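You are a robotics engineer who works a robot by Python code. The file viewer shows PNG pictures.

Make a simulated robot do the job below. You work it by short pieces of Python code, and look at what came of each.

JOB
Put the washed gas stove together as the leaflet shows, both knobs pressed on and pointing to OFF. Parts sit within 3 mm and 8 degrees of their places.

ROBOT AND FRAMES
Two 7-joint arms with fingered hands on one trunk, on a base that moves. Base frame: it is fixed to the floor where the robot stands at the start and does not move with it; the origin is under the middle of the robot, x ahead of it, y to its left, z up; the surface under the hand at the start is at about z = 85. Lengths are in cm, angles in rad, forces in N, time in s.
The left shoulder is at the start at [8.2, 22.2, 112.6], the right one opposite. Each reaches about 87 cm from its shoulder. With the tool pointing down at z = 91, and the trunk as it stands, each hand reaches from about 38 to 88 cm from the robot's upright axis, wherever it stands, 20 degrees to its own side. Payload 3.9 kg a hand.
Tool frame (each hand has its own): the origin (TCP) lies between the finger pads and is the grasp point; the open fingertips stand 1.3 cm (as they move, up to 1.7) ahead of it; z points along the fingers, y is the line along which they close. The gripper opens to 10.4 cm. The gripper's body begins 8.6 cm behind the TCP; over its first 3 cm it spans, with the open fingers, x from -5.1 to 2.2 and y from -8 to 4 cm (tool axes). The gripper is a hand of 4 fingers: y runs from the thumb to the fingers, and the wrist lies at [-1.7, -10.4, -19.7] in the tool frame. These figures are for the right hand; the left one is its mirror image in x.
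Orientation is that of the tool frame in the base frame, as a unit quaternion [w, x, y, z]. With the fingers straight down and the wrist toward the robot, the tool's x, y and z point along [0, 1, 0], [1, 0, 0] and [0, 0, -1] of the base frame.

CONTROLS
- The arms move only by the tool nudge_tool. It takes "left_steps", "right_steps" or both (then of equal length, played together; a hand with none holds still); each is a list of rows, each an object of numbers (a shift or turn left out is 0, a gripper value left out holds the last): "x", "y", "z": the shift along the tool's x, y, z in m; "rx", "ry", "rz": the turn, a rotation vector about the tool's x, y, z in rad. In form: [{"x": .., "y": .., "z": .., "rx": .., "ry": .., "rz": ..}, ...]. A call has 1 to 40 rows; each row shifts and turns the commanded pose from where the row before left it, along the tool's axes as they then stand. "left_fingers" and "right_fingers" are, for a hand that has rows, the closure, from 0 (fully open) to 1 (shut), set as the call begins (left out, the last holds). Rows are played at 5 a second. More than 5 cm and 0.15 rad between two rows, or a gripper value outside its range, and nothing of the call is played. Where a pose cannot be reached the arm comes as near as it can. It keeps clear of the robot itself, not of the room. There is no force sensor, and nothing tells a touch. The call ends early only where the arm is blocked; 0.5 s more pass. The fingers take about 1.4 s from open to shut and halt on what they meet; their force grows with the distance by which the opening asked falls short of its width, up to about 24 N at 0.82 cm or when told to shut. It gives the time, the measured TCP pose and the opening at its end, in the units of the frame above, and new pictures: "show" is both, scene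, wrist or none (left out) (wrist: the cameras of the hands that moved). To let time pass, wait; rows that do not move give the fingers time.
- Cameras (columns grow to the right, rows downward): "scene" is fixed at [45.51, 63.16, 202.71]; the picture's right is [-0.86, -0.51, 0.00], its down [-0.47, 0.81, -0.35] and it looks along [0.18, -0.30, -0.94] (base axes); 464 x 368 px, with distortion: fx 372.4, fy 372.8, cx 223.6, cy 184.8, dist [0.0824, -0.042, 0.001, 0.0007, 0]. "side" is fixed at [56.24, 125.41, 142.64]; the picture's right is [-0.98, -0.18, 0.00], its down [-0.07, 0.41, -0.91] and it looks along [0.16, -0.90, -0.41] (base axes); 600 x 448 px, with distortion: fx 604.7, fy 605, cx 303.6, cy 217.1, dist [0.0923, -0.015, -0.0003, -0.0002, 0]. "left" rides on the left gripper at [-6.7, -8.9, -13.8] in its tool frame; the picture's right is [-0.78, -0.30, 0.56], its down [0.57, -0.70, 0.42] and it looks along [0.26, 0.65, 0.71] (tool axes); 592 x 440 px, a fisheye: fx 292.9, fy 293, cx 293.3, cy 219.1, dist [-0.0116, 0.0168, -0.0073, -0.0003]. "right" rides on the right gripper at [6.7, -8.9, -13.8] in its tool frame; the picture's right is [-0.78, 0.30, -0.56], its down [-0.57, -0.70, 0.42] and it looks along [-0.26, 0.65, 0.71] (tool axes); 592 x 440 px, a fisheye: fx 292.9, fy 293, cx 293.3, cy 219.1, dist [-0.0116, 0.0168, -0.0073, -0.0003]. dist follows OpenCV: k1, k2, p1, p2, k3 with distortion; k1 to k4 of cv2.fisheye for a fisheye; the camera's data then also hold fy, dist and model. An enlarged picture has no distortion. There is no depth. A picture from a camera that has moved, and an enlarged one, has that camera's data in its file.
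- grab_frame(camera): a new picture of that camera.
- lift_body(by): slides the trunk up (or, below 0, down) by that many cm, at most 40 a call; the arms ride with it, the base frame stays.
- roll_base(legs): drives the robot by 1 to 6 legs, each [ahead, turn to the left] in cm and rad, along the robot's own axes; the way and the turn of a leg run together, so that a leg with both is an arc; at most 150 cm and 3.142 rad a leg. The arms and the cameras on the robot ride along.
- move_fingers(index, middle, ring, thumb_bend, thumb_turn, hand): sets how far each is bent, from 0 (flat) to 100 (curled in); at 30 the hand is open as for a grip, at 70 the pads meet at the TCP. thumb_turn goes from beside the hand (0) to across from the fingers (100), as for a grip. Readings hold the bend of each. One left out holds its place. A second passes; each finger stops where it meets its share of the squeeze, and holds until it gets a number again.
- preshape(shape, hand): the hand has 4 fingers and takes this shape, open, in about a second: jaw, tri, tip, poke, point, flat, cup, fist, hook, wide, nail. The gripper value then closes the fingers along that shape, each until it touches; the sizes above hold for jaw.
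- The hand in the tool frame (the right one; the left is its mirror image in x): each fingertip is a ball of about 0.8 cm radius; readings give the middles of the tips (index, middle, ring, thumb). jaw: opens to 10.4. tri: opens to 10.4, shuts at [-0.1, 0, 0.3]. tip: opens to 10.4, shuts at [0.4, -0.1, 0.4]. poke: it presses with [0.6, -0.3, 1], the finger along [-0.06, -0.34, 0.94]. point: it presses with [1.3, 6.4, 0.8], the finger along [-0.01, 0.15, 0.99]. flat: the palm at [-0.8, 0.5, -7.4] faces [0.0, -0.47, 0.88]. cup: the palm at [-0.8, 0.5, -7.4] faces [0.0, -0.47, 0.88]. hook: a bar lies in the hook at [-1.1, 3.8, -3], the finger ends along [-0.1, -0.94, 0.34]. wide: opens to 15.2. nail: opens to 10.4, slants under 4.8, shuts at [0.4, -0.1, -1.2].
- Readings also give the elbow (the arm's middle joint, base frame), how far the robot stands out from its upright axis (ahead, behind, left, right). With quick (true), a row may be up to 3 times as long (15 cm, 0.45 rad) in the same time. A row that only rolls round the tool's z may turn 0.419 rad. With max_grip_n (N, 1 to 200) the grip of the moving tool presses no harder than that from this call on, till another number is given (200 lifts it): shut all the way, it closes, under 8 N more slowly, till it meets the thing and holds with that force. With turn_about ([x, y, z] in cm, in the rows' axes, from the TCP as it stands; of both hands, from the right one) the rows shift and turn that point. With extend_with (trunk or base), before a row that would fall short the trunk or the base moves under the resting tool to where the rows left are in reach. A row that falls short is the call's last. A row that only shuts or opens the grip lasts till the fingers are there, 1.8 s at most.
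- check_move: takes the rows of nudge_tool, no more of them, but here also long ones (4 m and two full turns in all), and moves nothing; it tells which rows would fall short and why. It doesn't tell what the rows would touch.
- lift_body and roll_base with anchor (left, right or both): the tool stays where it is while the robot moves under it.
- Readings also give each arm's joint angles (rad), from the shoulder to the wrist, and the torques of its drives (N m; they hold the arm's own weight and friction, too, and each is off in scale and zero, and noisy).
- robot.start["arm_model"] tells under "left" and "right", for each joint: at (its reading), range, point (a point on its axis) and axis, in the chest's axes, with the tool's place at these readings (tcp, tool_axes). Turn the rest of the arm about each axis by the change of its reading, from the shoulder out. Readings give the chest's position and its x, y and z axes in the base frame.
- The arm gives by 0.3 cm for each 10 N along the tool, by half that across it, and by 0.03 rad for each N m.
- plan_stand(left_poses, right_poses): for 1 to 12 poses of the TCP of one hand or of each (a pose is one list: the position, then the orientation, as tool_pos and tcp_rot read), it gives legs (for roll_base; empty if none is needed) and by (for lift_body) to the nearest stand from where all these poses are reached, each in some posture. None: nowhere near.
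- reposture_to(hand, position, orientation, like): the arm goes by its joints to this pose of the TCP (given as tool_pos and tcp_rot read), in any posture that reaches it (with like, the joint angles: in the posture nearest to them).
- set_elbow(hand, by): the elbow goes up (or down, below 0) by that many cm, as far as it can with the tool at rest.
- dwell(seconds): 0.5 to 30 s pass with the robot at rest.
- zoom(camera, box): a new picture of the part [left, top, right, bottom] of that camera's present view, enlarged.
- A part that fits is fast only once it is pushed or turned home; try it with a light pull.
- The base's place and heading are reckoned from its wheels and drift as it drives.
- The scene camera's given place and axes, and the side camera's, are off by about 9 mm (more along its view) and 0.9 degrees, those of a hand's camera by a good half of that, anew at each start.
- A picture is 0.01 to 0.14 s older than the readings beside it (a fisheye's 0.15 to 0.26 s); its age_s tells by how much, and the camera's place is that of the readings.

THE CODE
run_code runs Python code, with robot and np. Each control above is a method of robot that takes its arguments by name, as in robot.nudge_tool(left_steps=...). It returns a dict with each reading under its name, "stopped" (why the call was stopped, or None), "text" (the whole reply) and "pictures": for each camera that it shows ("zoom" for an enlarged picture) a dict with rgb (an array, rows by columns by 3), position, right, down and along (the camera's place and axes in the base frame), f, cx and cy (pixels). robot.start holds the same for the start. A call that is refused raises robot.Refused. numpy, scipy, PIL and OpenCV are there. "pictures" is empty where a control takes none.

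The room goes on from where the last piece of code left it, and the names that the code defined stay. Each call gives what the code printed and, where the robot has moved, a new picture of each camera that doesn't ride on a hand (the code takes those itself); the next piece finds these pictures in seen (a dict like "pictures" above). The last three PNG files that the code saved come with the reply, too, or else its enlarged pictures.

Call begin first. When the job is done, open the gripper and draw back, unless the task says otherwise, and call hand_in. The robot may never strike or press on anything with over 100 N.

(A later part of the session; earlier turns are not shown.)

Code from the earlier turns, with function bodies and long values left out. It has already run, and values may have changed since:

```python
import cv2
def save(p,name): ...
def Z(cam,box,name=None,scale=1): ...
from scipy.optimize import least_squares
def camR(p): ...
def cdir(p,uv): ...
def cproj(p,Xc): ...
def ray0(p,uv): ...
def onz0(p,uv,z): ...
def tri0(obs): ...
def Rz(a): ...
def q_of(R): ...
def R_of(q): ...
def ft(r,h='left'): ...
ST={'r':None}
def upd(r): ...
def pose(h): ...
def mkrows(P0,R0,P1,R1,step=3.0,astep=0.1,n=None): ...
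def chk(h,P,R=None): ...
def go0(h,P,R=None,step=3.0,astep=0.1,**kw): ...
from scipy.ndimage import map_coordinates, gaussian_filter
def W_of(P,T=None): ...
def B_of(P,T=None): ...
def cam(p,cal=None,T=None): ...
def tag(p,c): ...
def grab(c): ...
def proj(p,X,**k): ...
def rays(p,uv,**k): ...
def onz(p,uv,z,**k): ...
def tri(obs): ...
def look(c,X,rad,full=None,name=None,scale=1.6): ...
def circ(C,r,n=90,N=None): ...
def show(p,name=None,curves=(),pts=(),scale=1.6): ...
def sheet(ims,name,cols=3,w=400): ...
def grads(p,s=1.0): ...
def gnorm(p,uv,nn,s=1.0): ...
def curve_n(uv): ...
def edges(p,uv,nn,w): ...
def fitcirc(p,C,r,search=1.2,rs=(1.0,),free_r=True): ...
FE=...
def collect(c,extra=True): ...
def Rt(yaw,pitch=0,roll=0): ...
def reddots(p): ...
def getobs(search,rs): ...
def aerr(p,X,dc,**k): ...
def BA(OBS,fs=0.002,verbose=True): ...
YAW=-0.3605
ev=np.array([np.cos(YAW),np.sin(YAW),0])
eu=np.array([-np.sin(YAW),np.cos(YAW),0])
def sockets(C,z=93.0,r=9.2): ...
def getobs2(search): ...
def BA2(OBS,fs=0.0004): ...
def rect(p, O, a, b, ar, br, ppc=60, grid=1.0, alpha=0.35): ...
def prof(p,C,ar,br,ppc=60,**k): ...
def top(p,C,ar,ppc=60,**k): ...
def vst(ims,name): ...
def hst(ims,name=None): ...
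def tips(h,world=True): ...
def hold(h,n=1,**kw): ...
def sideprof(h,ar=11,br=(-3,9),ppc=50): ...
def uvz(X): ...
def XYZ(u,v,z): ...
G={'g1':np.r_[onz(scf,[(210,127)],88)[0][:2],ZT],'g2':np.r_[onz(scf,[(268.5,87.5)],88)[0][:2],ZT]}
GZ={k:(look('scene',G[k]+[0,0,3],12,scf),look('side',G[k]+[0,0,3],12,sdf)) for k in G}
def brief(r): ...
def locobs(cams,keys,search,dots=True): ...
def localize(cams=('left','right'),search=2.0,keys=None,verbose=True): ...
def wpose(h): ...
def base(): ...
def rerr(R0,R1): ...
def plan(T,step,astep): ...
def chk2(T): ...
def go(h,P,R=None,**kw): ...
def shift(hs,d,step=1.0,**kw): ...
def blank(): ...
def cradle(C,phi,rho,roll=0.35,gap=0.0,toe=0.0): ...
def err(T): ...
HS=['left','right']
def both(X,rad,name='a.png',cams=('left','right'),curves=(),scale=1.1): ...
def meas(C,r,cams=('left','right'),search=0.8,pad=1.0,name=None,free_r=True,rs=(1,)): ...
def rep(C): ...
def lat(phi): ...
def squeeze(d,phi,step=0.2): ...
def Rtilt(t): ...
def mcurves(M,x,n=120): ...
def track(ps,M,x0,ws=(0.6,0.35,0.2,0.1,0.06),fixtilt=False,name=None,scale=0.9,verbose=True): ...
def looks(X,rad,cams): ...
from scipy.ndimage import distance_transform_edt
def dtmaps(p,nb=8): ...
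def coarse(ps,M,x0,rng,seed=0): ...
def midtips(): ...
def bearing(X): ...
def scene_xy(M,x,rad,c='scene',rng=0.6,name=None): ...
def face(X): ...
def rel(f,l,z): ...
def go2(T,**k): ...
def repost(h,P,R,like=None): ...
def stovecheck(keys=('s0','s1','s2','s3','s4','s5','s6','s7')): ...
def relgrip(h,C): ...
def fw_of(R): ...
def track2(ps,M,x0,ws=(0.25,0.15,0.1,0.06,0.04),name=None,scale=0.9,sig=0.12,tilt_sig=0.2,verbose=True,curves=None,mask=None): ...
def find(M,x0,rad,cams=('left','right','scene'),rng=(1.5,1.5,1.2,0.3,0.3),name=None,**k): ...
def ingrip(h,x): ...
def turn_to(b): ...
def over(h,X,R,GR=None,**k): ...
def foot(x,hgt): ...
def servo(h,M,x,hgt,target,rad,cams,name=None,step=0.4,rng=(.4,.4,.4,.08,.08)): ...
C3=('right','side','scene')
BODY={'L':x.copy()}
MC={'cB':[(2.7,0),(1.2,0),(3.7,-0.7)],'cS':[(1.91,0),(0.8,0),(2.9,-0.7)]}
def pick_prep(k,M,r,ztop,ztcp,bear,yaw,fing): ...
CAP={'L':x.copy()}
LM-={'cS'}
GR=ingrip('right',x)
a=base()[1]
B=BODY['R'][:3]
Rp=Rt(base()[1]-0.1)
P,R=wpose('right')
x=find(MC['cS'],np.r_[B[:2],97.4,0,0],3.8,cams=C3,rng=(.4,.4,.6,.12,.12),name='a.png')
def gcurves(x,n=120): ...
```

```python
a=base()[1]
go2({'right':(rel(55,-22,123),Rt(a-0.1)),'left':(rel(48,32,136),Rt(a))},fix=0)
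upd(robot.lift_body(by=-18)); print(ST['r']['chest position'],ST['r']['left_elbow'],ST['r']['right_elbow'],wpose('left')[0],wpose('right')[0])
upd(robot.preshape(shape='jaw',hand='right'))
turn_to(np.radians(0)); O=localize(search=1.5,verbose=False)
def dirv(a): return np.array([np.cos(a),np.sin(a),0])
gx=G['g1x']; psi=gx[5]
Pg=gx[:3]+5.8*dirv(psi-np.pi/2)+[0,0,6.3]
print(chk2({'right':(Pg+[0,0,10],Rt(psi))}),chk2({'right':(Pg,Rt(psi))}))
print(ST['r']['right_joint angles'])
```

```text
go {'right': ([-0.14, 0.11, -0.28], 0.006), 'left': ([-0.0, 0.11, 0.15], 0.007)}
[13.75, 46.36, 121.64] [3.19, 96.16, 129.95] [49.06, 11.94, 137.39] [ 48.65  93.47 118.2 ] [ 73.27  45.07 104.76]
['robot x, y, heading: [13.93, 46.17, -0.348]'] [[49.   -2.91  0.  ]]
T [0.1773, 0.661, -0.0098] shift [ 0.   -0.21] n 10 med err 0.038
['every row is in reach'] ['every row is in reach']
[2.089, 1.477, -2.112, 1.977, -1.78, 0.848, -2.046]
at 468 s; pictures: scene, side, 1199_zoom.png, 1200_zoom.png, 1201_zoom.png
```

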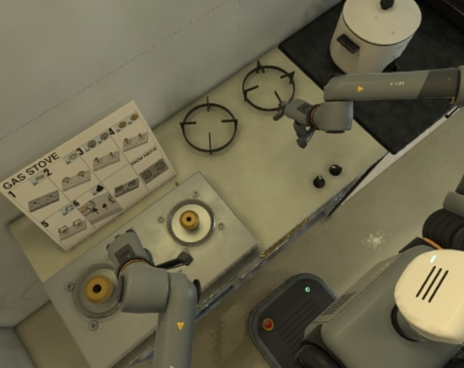

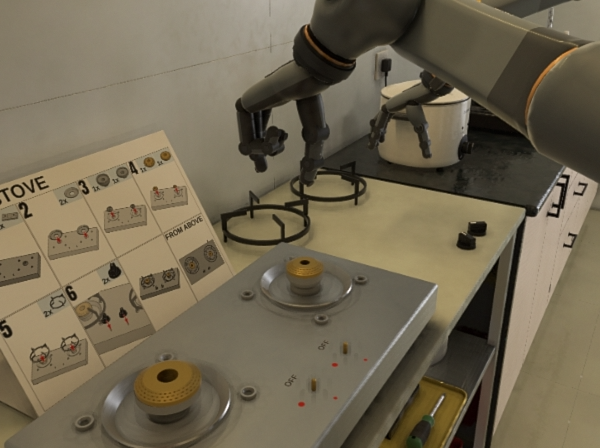

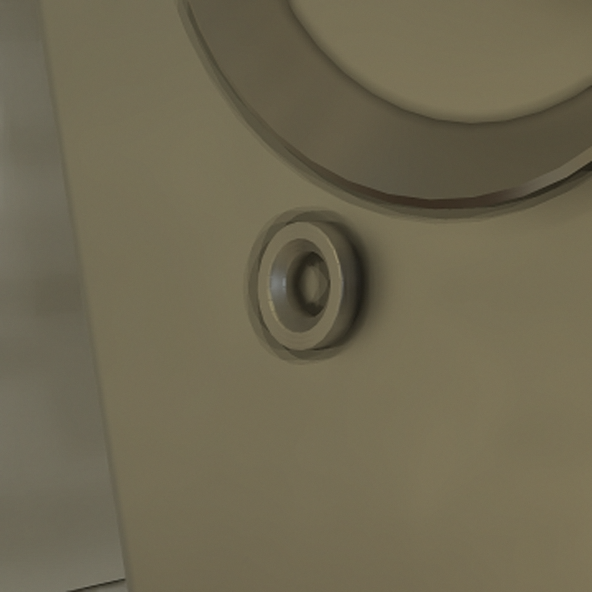

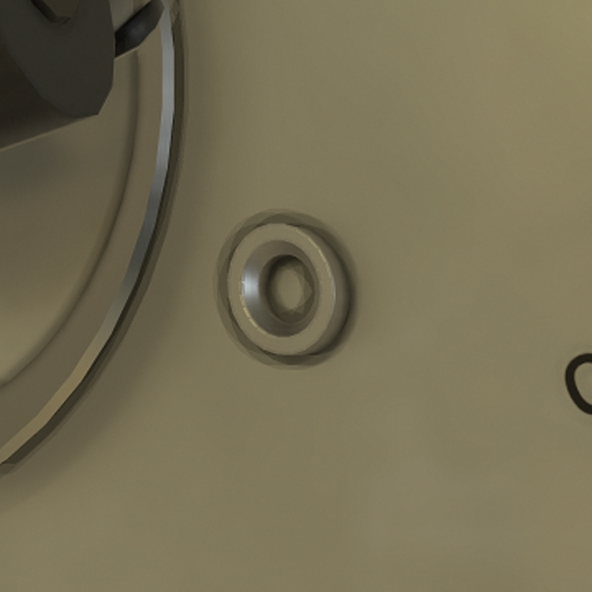

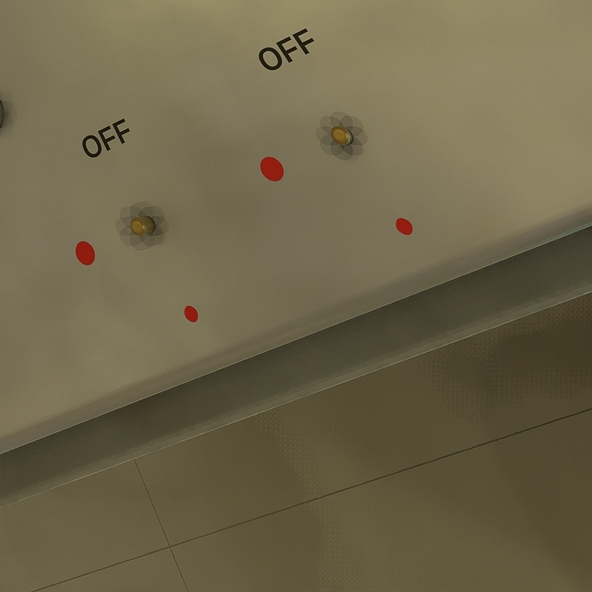

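```python
def gfind(x0,cams,name=None,rng=(.8,.8,.5,.1,.1),rad=11.5,dyaw=0.15,**k):
    ps=[p for p in looks(np.array(x0[:3])+[0,0,4],rad,cams) if p is not None]; ST['ps']=ps
    y=coarse(ps,[(9.45,3.0),(8.95,3.0),(9.45,2.0)],x0[:5],rng); best=[]
    for a in np.arange(-dyaw,dyaw+1e-3,0.01):
        c=0
        for p in ps:
            dt=dtmaps(p); o,R=cam(p); pxcm=p['f']/((y[:3]-o)@R)[2]; U=[proj(p,cu) for cu in gcurves(np.r_[y,x0[5]+a])[3:]]; nn=np.concatenate([curve_n(u) for u in U]); iu=np.rint(np.concatenate(U)).astype(int)
            b=((np.arctan2(nn[:,1],nn[:,0])%np.pi)/np.pi*8).astype(int)%8; c+=np.minimum(dt[b,iu[:,1].clip(0,dt.shape[1]-1),iu[:,0].clip(0,dt.shape[2]-1)]/pxcm,0.4).mean()
        best.append((c,a))
    return track2(ps,None,np.r_[y,x0[5]+min(best)[1]],curves=gcurves,name=name,scale=1.0,**k)
Rg=Rt(psi)
go('right',Pg+[0,0,8],Rg,step=2,right_fingers=0.55); print(ST['r']['right_joint angles'],ft(ST['r'],'right'),ST['r']['chest position'])
x=gfind(gx,('right',),rng=(.8,.8,.2,.01,.01),dyaw=0.03,tilt_sig=0.003,name='a.png'); print(x-gx)
Pg=np.r_[x[:2],85]+5.8*dirv(psi-np.pi/2)+[0,0,6.25]
go('right',Pg,Rg,step=1.0,tol=0.1)
print(tips('right')-gx[:3])
hst([show(look('right',Pg,7),scale=1.1),show(look('side',Pg,8),scale=1.3)],'b.png')
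```

```text
go {'right': ([-0.01, -0.04, -0.14], 0.002)}
[1.747, 0.567, -1.955, 0.803, -1.578, 1.059, -1.848] ([[1.0, 3.05, 0.41], [-1.07, 3.05, 0.41], [-3.21, 3.2, 0.05], [0.06, -3.11, 0.3]], [52.0, 52.0, 52.0, 52.0, 100.0], 4.65) [13.86, 46.45, 121.63]
trk [84.96 10.64 84.83] tilt [  0.   -0.1 -55.7] q 0.68 {'right': [-0.0, -0.0, -0.0]}
[-0.11 -0.19 -0.18  0.   -0.   -0.  ]
go {'right': ([0.03, -0.04, 0.09], 0.002)}
[[-2.32 -5.46  5.93]
 [-4.03 -6.62  5.93]
 [-5.71 -7.95  6.29]
 [-6.57 -0.9   6.03]]
at 477 s; pictures: scene, side, a.png, b.png
```

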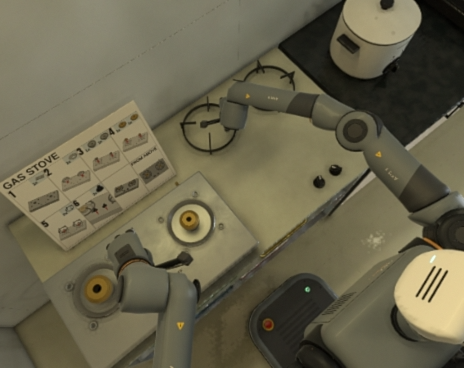

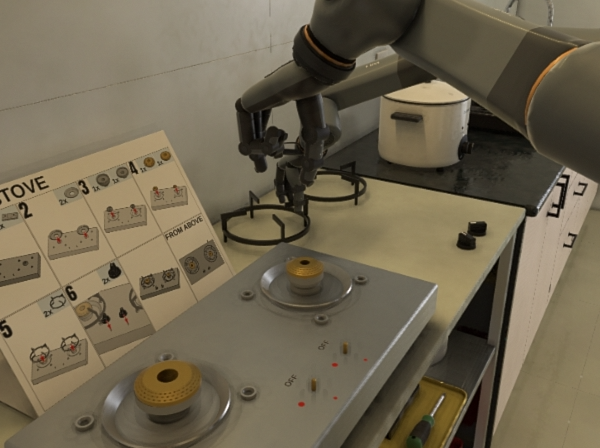

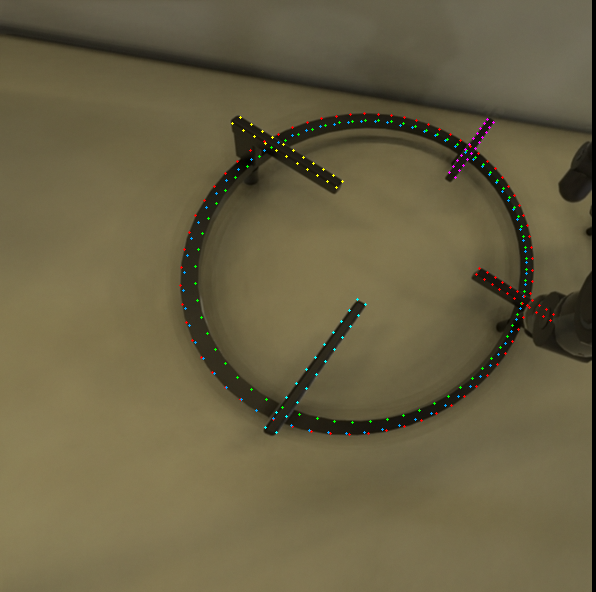

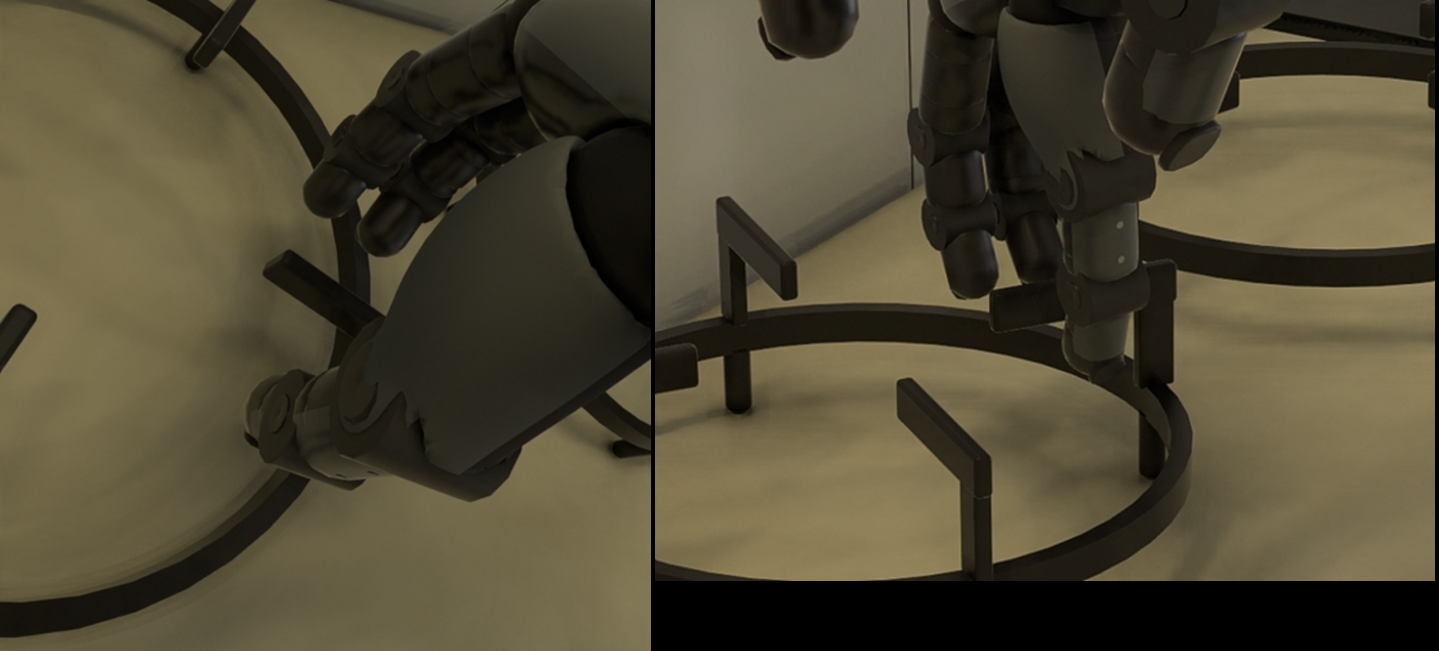

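```python
x=gfind(gx,('right',),rng=(.8,.8,.4,.01,.01),dyaw=0.03,tilt_sig=0.003); g=ingrip('right',x)[0]; print('centre foot in tool',g)
P,R=wpose('right'); shift('right',R@(g-np.array([5.8,0,6.22])),step=0.3)
hold('right',3,right_fingers=0.8,max_grip_n=200)
hold('right',6,right_fingers=1.0); print(ft(ST['r'],'right'),ST['r']['right_joint torques'])
x=gfind(gx,('right','scene'),rng=(.8,.8,.4,.1,.1)); print(ingrip('right',x))
shift('right',[0,0,2.0],step=0.3); print(ft(ST['r'],'right'),ST['r']['right_joint torques'])
x=gfind(np.r_[x[:2],86.3,x[3:]],('right','scene','side'),rng=(1.2,1.2,1.3,.25,.25),name='a.png'); print(ingrip('right',x))
```

```text
trk [85.05 10.61 84.97] tilt [  0.3  -0.  -55.7] q 0.60 {'right': [-0.0, -0.0, -0.0]}
centre foot in tool [5.86 0.01 6.37]
([[0.64, 0.62, 0.29], [-1.07, 0.67, 0.29], [-3.03, 0.55, 0.14], [-0.02, -0.82, 0.17]], [71.0, 70.0, 70.0, 68.0, 100.0], 0.13) [21.56, 6.8, 4.1, -4.57, 0.22, -0.22, 0.0]
trk [84.99 10.87 84.91] tilt [ -0.2   0.1 -56.8] q 0.62 {'right': [-0.07, -0.05, -0.01]}
(array([ 5.73, -0.11,  6.44]), array([ 0.,  0., -1.]))
([[0.73, 0.7, 0.38], [-1.16, 0.53, 0.29], [-2.99, 0.35, -0.01], [-0.02, -0.82, 0.17]], [70.0, 71.0, 71.0, 68.0, 100.0], 0.13) [22.69, 6.35, 4.9, -4.77, 0.03, -0.4, -0.08]
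trk [84.46 10.29 86.18] tilt [ -1.1   7.7 -60.9] q 0.67 {'right': [0.04, -0.27, 0.0]}
(array([4.94, 0.21, 6.99]), array([ 0.12,  0.06, -0.99]))
at 483 s; pictures: scene, side, a.png
```

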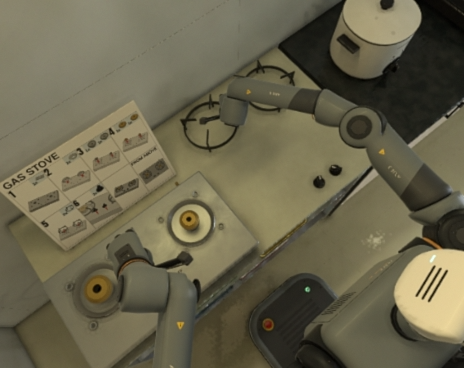

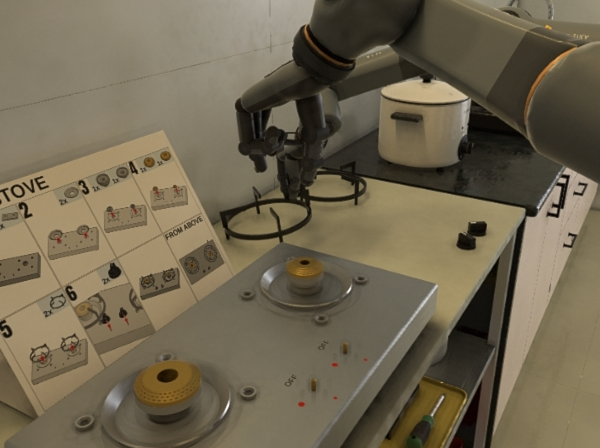

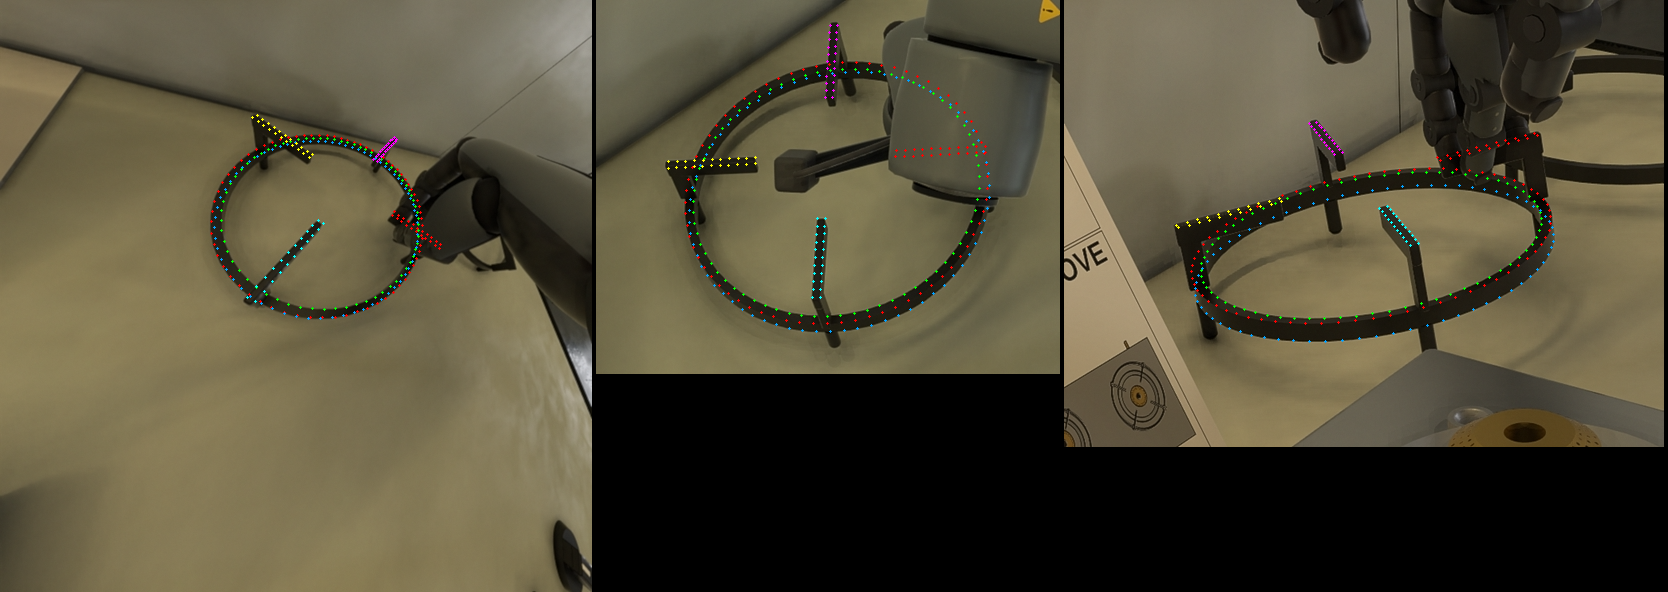

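```python
shift('right',[0,0,1.5],step=0.3); print(ft(ST['r'],'right'))
x=gfind(np.r_[x[:2],87.2,x[3:]],('right','scene','side'),rng=(1.2,1.2,1.0,.2,.2),name='a.png'); print(ingrip('right',x))
def feet(x): return circ([0,0,0],9.2,4)@(Rtilt(x[3:5])@Rz(x[5])).T+x[:3]
print(feet(x)[:,2])
upd(robot.dwell(seconds=3)); x=gfind(x,('right','scene','side'),rng=(.6,.6,.6,.1,.1)); print(feet(x)[:,2],ft(ST['r'],'right'))
```

```text
([[0.73, 0.7, 0.38], [-1.16, 0.53, 0.29], [-2.99, 0.31, 0.05], [0.13, -0.85, 0.22]], [70.0, 71.0, 71.0, 69.0, 100.0], 0.12)
trk [84.01  9.61 87.05] tilt [ -3.3  12.4 -63.2] q 0.66 {'right': [0.16, -0.1, -0.02]}
(array([4.67, 0.27, 7.57]), array([ 0.21,  0.07, -0.98]))
[86.63 85.06 87.48 89.04]
trk [83.94  9.68 87.08] tilt [ -3.5  12.3 -62.1] q 0.65 {'right': [0.13, -0.06, -0.08]}
[86.66 85.08 87.5  89.08] ([[0.73, 0.7, 0.38], [-1.16, 0.53, 0.29], [-2.96, 0.32, 0.03], [0.0, -0.91, 0.2]], [70.0, 71.0, 71.0, 69.0, 100.0], 0.02)
at 487 s; pictures: scene, side, a.png
```

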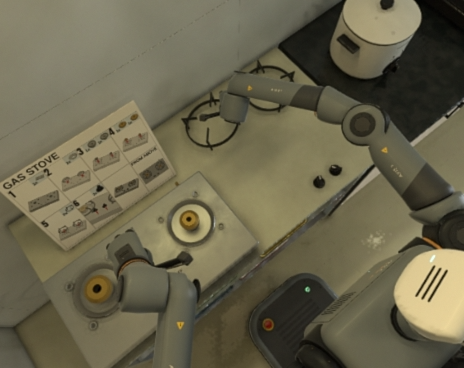

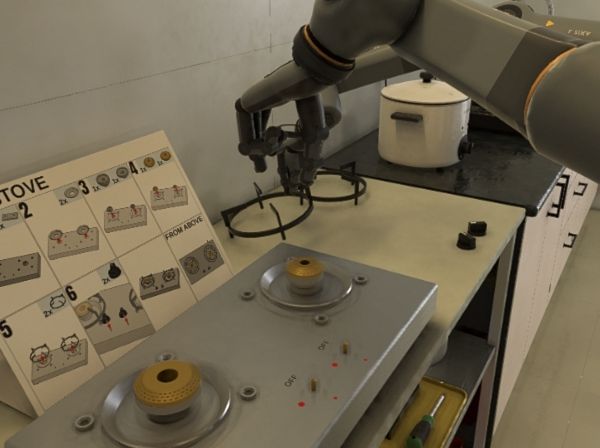

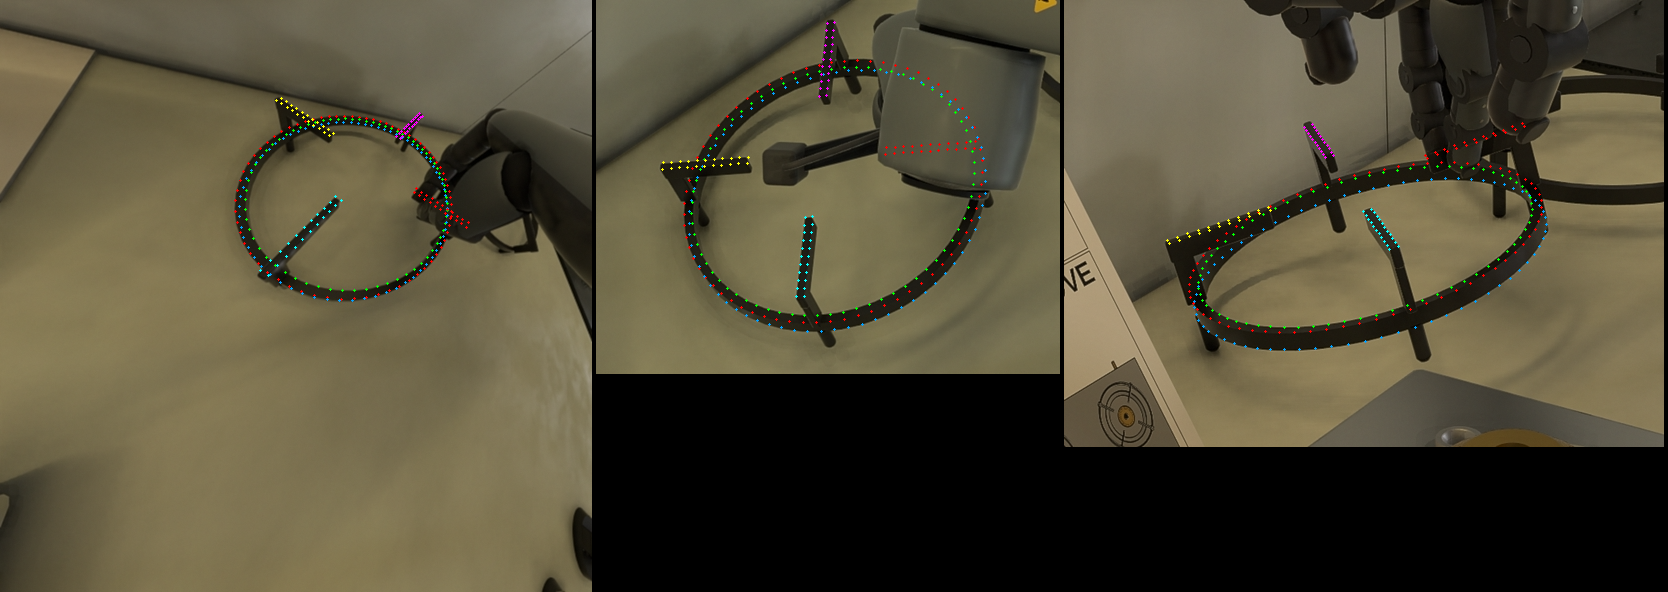

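```python
shift('right',[0,0,-3.1],step=0.3); print(ft(ST['r'],'right'))
x=gfind(np.r_[x[:2],85.2,0,0,x[5]],('right','scene'),rng=(1.5,1.5,.5,.1,.1)); print(feet(x)[:,2],wpose('right')[0])
def gmove(x,C,yaw,h='right',**k):
    P,R=wpose(h); dR=Rz(yaw-x[5]); Pn=np.r_[C[:2],x[2]]+dR@(P-x[:3]); Pn[2]=P[2]
    go(h,Pn,dR@R,step=0.6,astep=0.025,fix=0,**k); return np.r_[C[:2],x[2:5],yaw]
x=gmove(x,XYZ(37,66,85),YAW+np.radians(-32))
x=gfind(x,('right','scene'),rng=(1.5,1.5,.5,.1,.1),dyaw=0.3,name='a.png'); print(uvz(x[:3]),np.degrees(x[5]-YAW),ft(ST['r'],'right'))
```

```text
([[0.74, 0.59, 0.28], [-1.01, 0.6, 0.52], [-3.04, 0.52, 0.06], [0.0, -0.91, 0.2]], [71.0, 70.0, 71.0, 69.0, 100.0], 0.0)
trk [84.92 10.88 85.54] tilt [ -0.1  -1.1 -60.9] q 0.45 {'right': [0.02, 0.03, 0.07]}
[85.65 85.68 85.43 85.39] [80.34  7.25 91.74]
go {'right': ([-0.1, -0.03, -0.04], 0.006)}
trk [75.01 10.8  85.08] tilt [ -0.3   2.3 -52.7] q 0.65 {'right': [-0.09, -0.27, 0.12]}
[[36.57 66.38 85.08]] -32.0341929100062 ([[0.69, 0.7, 0.34], [-1.01, 0.6, 0.52], [-3.04, 0.52, 0.06], [0.08, -0.89, 0.13]], [70.0, 71.0, 71.0, 68.0, 100.0], 0.02)
at 494 s; pictures: scene, side, a.png
```

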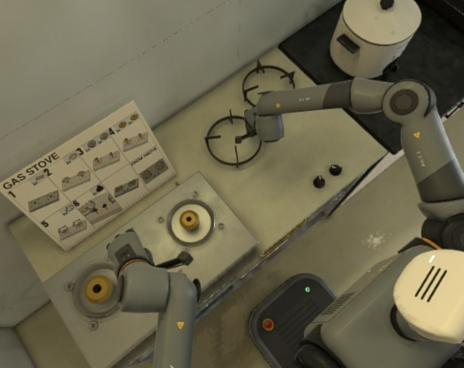

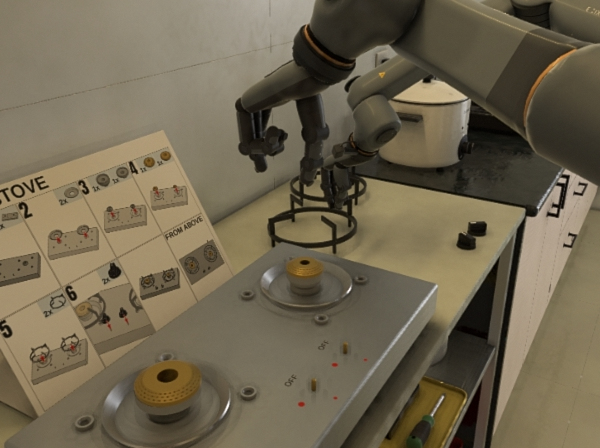

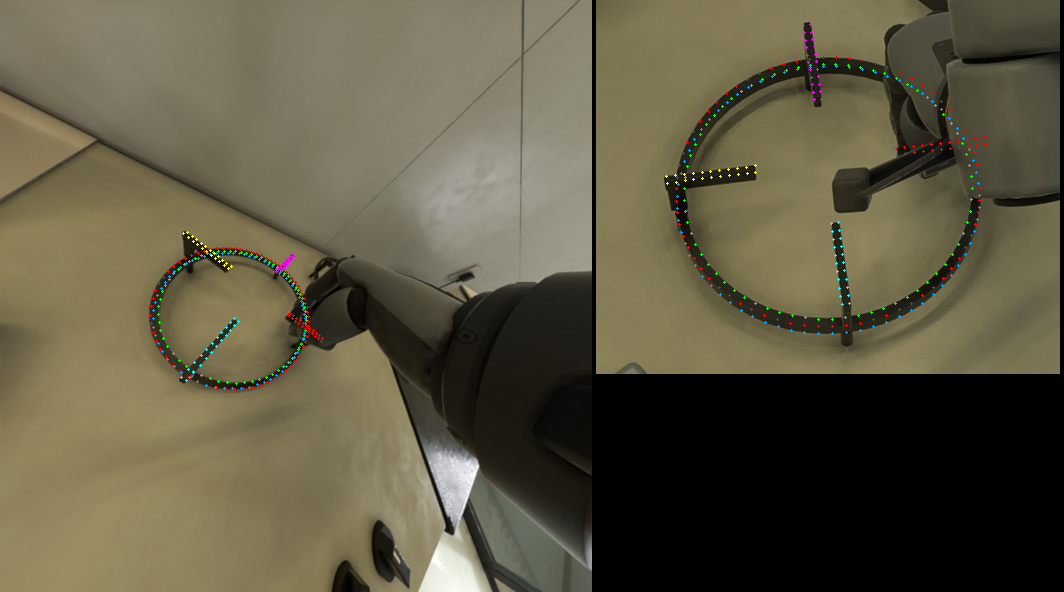

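```python
def look_pts(c,X,m=8):
    f=grab(c); o,R=cam(f); W=(X-o)@R; X=X[W[:,2]/np.linalg.norm(W,axis=1)>0.6]
    if len(X)<20: return None
    uv=proj(f,X); H,Wd=f['rgb'].shape[:2]; a=np.maximum(uv.min(0)-m,0); b=np.minimum(uv.max(0)+m,[Wd,H])
    if (b-a).min()<15: return None
    return tag(robot.zoom(camera=c,box=[int(a[0]),int(a[1]),int(b[0]),int(b[1])])['pictures']['zoom'],c)
_looks=looks
def gfind(x0,cams,name=None,rng=(.8,.8,.5,.1,.1),dyaw=0.15,**k):
    X=np.concatenate(gcurves(np.array(x0))+[feet(np.array(x0))]); ps=[p for p in [look_pts(c,X,14 if c in HS else 6) for c in cams] if p is not None]; ST['ps']=ps
    y=coarse(ps,[(9.45,3.0),(8.95,3.0),(9.45,2.0)],x0[:5],rng); best=[]
    for a in np.arange(-dyaw,dyaw+1e-3,0.01):
        c=0
        for p in ps:
            dt=dtmaps(p); o,R=cam(p); pxcm=p['f']/((y[:3]-o)@R)[2]; U=[proj(p,cu) for cu in gcurves(np.r_[y,x0[5]+a])[3:]]; nn=np.concatenate([curve_n(u) for u in U]); iu=np.rint(np.concatenate(U)).astype(int)
            b=((np.arctan2(nn[:,1],nn[:,0])%np.pi)/np.pi*8).astype(int)%8; c+=np.minimum(dt[b,iu[:,1].clip(0,dt.shape[1]-1),iu[:,0].clip(0,dt.shape[2]-1)]/pxcm,0.4).mean()
        best.append((c,a))
    return track2(ps,None,np.r_[y,x0[5]+min(best)[1]],curves=gcurves,name=name,scale=1.0,**k)
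TG=XYZ(28,55,85); yaw_t=bearing(TG)+(YAW+np.pi/4-bearing(FE['bL'][0])); print(np.degrees(yaw_t-YAW))
x=gmove(x,TG,yaw_t)
shift('right',[0,0,-0.25],step=0.2)
hold('right',4,right_fingers=0.6); shift('right',[0,0,10],step=1.5)
x=gfind(np.r_[x[:2],85,0,0,x[5]],('right','scene','side'),rng=(1.5,1.5,.3,.02,.02),dyaw=0.3,name='a.png'); print(uvz(x[:3]),np.degrees(x[5]-YAW))
```

```text
-16.863907858000154
go {'right': ([-0.01, 0.07, -0.02], 0.003)}
trk [61.44  7.05 85.01] tilt [  0.1   0.2 -38. ] q 0.76 {'right': [-0.05, -0.13, -0.08]}
[[28.26 55.   85.01]] -17.368529855431202
at 504 s; pictures: scene, side, a.png
```

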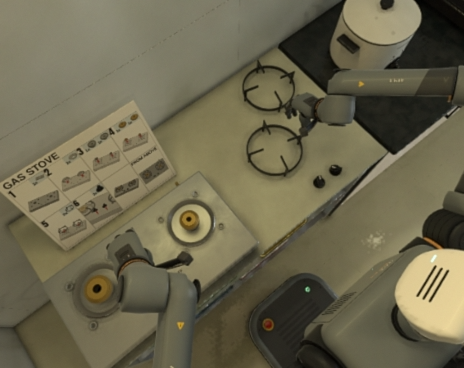

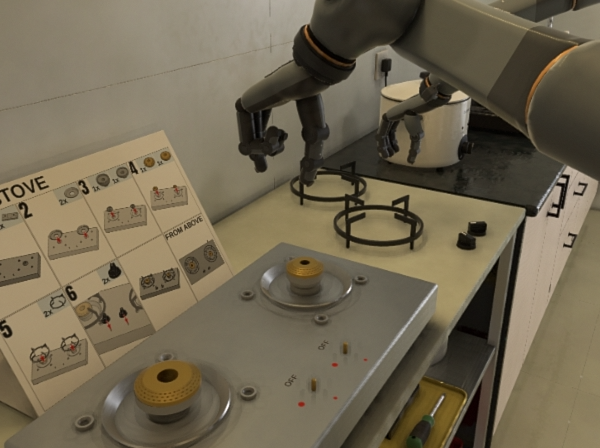

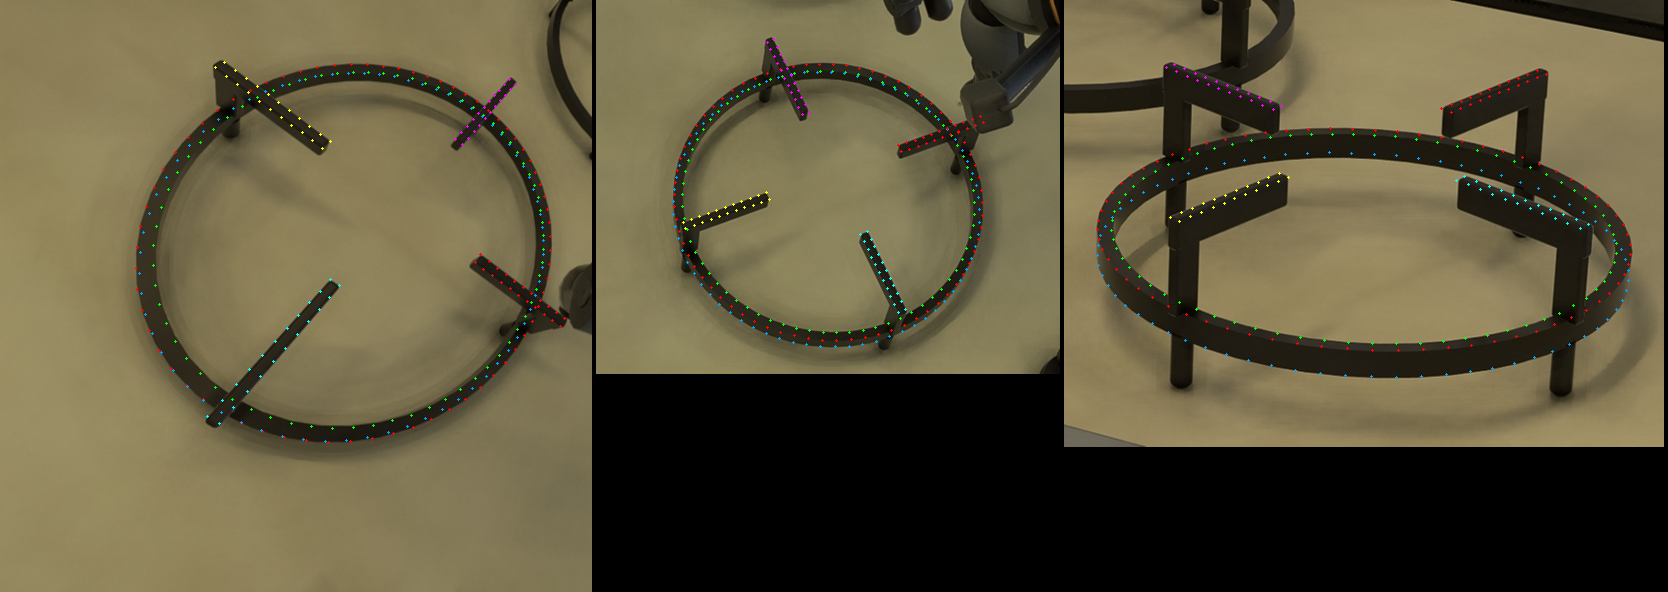

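```python
for h in HS: upd(robot.preshape(shape='tri',hand=h))
upd(robot.nudge_tool(left_steps=[dict(x=0)]*3,right_steps=[dict(x=0)]*3,left_fingers=0.55,right_fingers=0.55))
go('right',wpose('right')[0]+[0,0,4],fix=0)
face(x[:3]); O=localize(search=1.5,verbose=False)
def gpinch(x,up=0,r=7.7,roll=0.22,z=5.97):
    T={}
    for h,s in (('left',1),('right',-1)):
        R=Rt(x[5],0,-s*roll); T[h]=(x[:3]+s*r*lat(x[5])+[0,0,z+up]-R@np.array([0,-0.05,0.3]),R)
    return T
T=gpinch(x,up=10); print(chk2(T))
go2(T,step=2.5)
for h in HS: print(ST['r'][h+'_joint angles'],ST['r'][h+'_elbow'])
print(ST['r']['chest position'])
x=gfind(x,('left','right'),rng=(.8,.8,.3,.02,.02),dyaw=0.04,name='a.png'); print(uvz(x[:3]),np.degrees(x[5]-YAW))
```

```text
go {'right': ([-0.12, 0.05, -0.15], 0.0)}
['robot x, y, heading: [13.55, 46.57, -0.686]'] [[49.07 -3.34  0.  ]]
T [0.2889, 0.4696, -0.0065] shift [-0.05  0.05] n 5 med err 0.029
['every row is in reach']
go {'left': ([0.03, -0.06, -0.03], 0.005), 'right': ([0.03, 0.16, 0.09], 0.004)}
[0.883, 0.876, -0.89, 1.979, 0.717, -1.295, 1.274] [61.83, 58.3, 112.62]
[1.841, 1.084, -1.929, 1.653, -1.658, 0.609, -2.019] [13.96, -2.33, 134.54]
[13.88, 46.38, 122.02]
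trk [61.08  7.11 84.91] tilt [ -0.9  -0.4 -39.3] q 0.54 {'left': [0.04, -0.07, 0.04], 'right': [-0.04, 0.07, -0.04]}
[[28.19 54.64 84.91]] -18.64004256558682
at 517 s; pictures: scene, side, a.png
```

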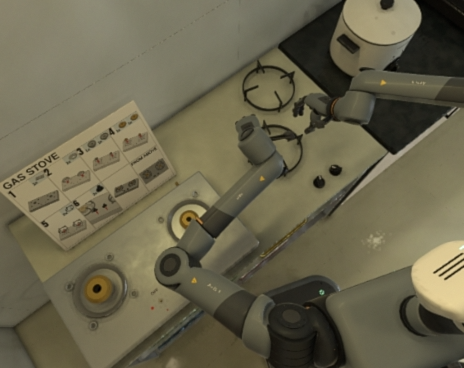

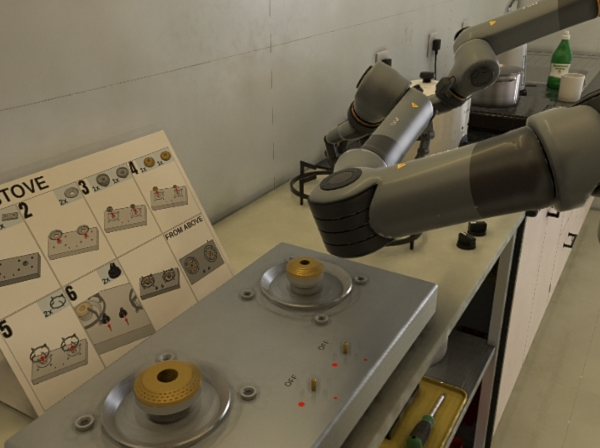

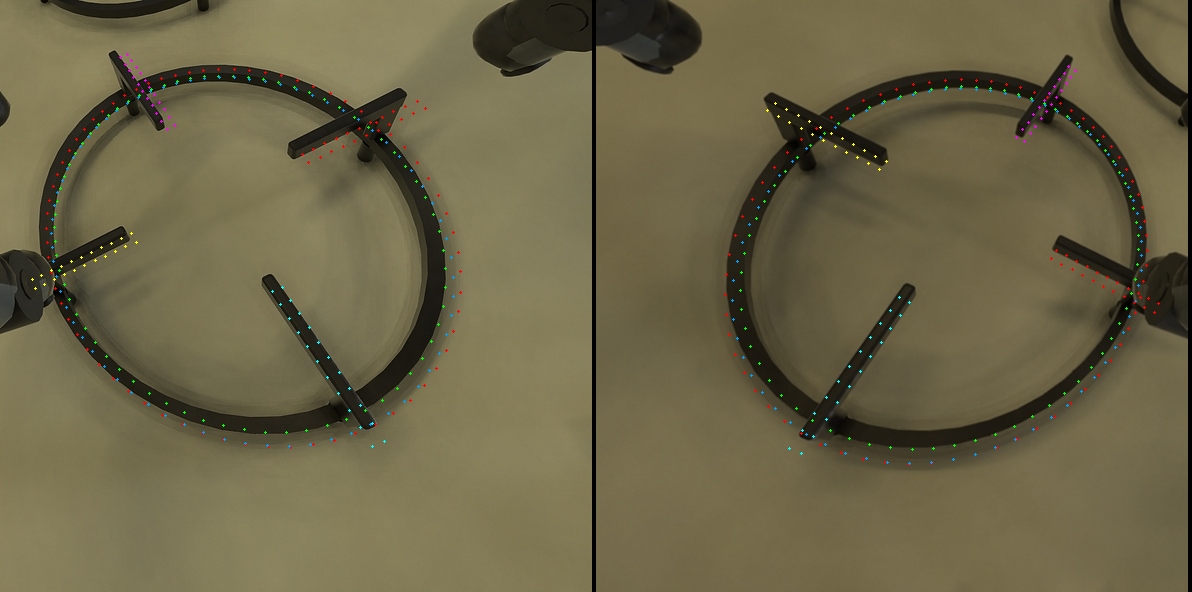

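```python
def gpoints():
    P=[circ([0,0,z],r,100) for r in (8.95,9.45) for z in (2.0,3.0)]
    s=np.linspace(0,1,16); Q=[]
    for w in (-0.21,0.21):
        for z in (5.5,6.5): Q.append(np.c_[4.35+5.3*s,w+0*s,z+0*s])
        for r in (8.7,9.7): Q.append(np.c_[r+0*s,w+0*s,3+2.5*s][::2])
    for a in np.arange(4)*np.pi/2: Q.append(np.c_[9.2+0.35*np.cos(a)+0*s,0.35*np.sin(a)+0*s,0.35+1.6*s][::3])
    Q=np.concatenate(Q); return np.concatenate(P+[Q@Rz(k*np.pi/2).T for k in range(4)])
GP=gpoints()
def gworld(x): return GP@(Rtilt(x[3:5])@Rz(x[5])).T+x[:3]
def sdf(p):
    if 'sdf' not in p:
        I=gaussian_filter(p['rgb'].astype(np.float32).mean(2),0.6); k=cv2.getStructuringElement(cv2.MORPH_ELLIPSE,(45,45))
        bg=cv2.morphologyEx(I,cv2.MORPH_CLOSE,k); m=(I<0.62*bg)|(I<42)
        p['mask']=m; p['sdf']=gaussian_filter(np.where(m,0.5-distance_transform_edt(m),distance_transform_edt(~m)-0.5),0.7)
    return p['sdf']
def gfit(ps,x0,name=None,sig=0.12,tilt_sig=0.2,verbose=True):
    y=np.r_[x0,np.zeros(3*len(ps))]; sg=np.array([sig if p['cam'] in HS else 0.02 for p in ps]); CM=[(p,*cam(p),sdf(p)) for p in ps]
    def fd(y):
        X=gworld(y[:6]); E=[]
        for i,(p,o,R,S) in enumerate(CM):
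            A=(X+y[6+3*i:9+3*i]-o)@R; u=A[:,:2]/A[:,2:]*p['f']+[p['cx'],p['cy']]
            d=map_coordinates(S,[u[:,1],u[:,0]],order=1,cval=-1)*A[:,2]/p['f']; E.append(np.maximum(d+0.04,0))
        return np.concatenate(E)
    for fs in (0.8,0.3,0.12,0.06):
        f=lambda y:np.r_[np.sqrt(np.log1p((fd(y)/fs)**2))*0.4,(y[6:].reshape(-1,3)/sg[:,None]).ravel(),y[3:5]/tilt_sig]
        y=least_squares(f,y,max_nfev=25,diff_step=None,x_scale=np.r_[1,1,1,.1,.1,.1,np.ones(3*len(ps))]).x
    x=y[:6]; nu=y[6:].reshape(-1,3); e=fd(y).reshape(len(ps),-1); ST['nu']={p['cam']:nu[i] for i,p in enumerate(ps)}
    if verbose: print('gfit',x[:3],'tilt',np.degrees(x[3:5]).round(1),'yaw %.1f'%np.degrees(x[5]-YAW),'inside',(e<0.1).mean(1).round(2),{p['cam']:nu[i].round(2).tolist() for i,p in enumerate(ps) if p['cam'] in HS})
    if name: hst([show(p,curves=[gworld(x)[::2]+nu[i]],scale=1.0) for i,p in enumerate(ps)],name)
    return x
def gfind(x0,cams,name=None,**k):
    X=gworld(np.array(x0)); ps=[p for p in [look_pts(c,X,14 if c in HS else 6) for c in cams] if p is not None]; ST['ps']=ps
    return gfit(ps,np.array(x0,float),name=name,**k)
r=upd(robot.set_elbow(hand='left',by=10)); print(r['left_elbow'],r['left_joint angles'])
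x=gfind(x,('left','right'),name='a.png'); print(uvz(x[:3]))
hst([np.dstack([p['mask']*255]*3).astype(np.uint8) for p in ST['ps']],'b.png')
```

```text
[63.52, 58.85, 122.63] [1.26, 1.087, -1.337, 2.014, 0.866, -1.042, 1.508]
gfit [61.56  7.05 84.83] tilt [0.2 0.1] yaw -17.0 inside [0.95 0.95] {'left': [0.08, -0.03, 0.04], 'right': [-0.08, 0.03, -0.04]}
[[28.31 55.12 84.83]]
at 519 s; pictures: scene, side, a.png, b.png
```

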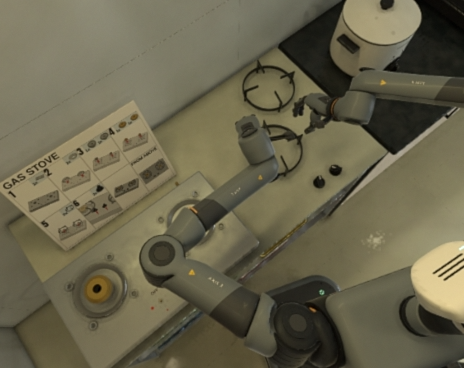

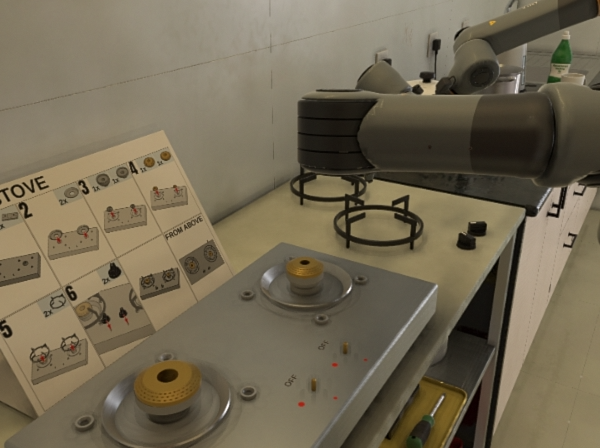

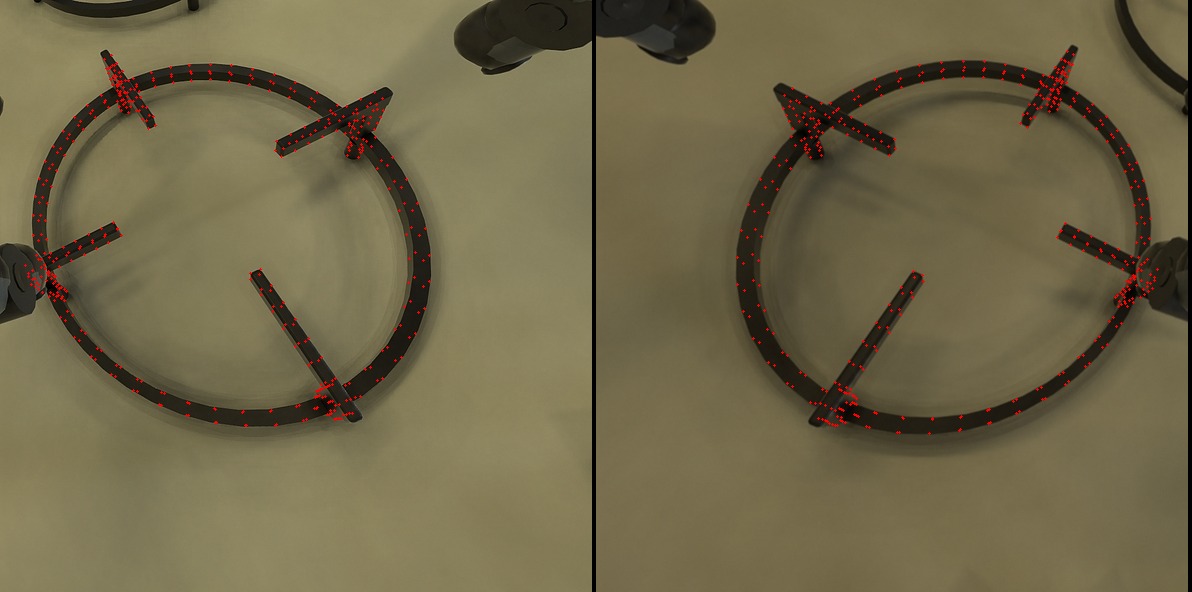

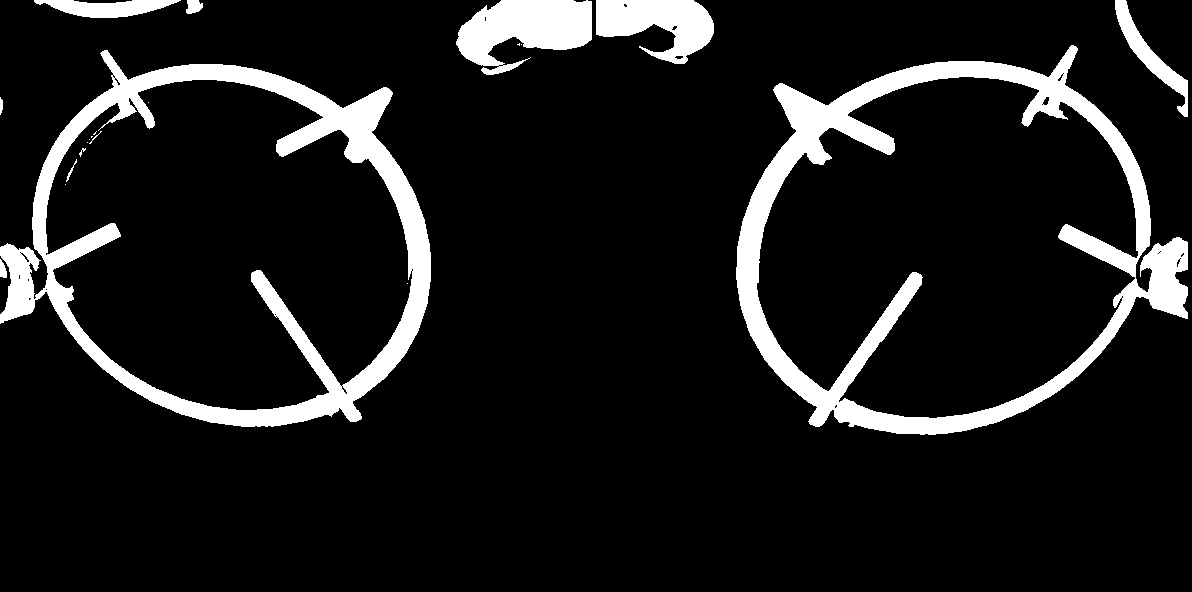

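```python
ims=[]
for c in ('left','right','side'):
    Xc=x[:3]+9.2*dirv(x[5]+np.pi)+[0,0,3]
    p=look(c,Xc,4.5); ims.append(show(p,curves=[gworld(x)[:400]+ST['nu'].get(c,0),gworld(x)[400:]+ST['nu'].get(c,0)],scale=1.0))
hst(ims,'a.png'); print(GP.shape)
```

```text
(880, 3)
at 519 s; pictures: a.png
```

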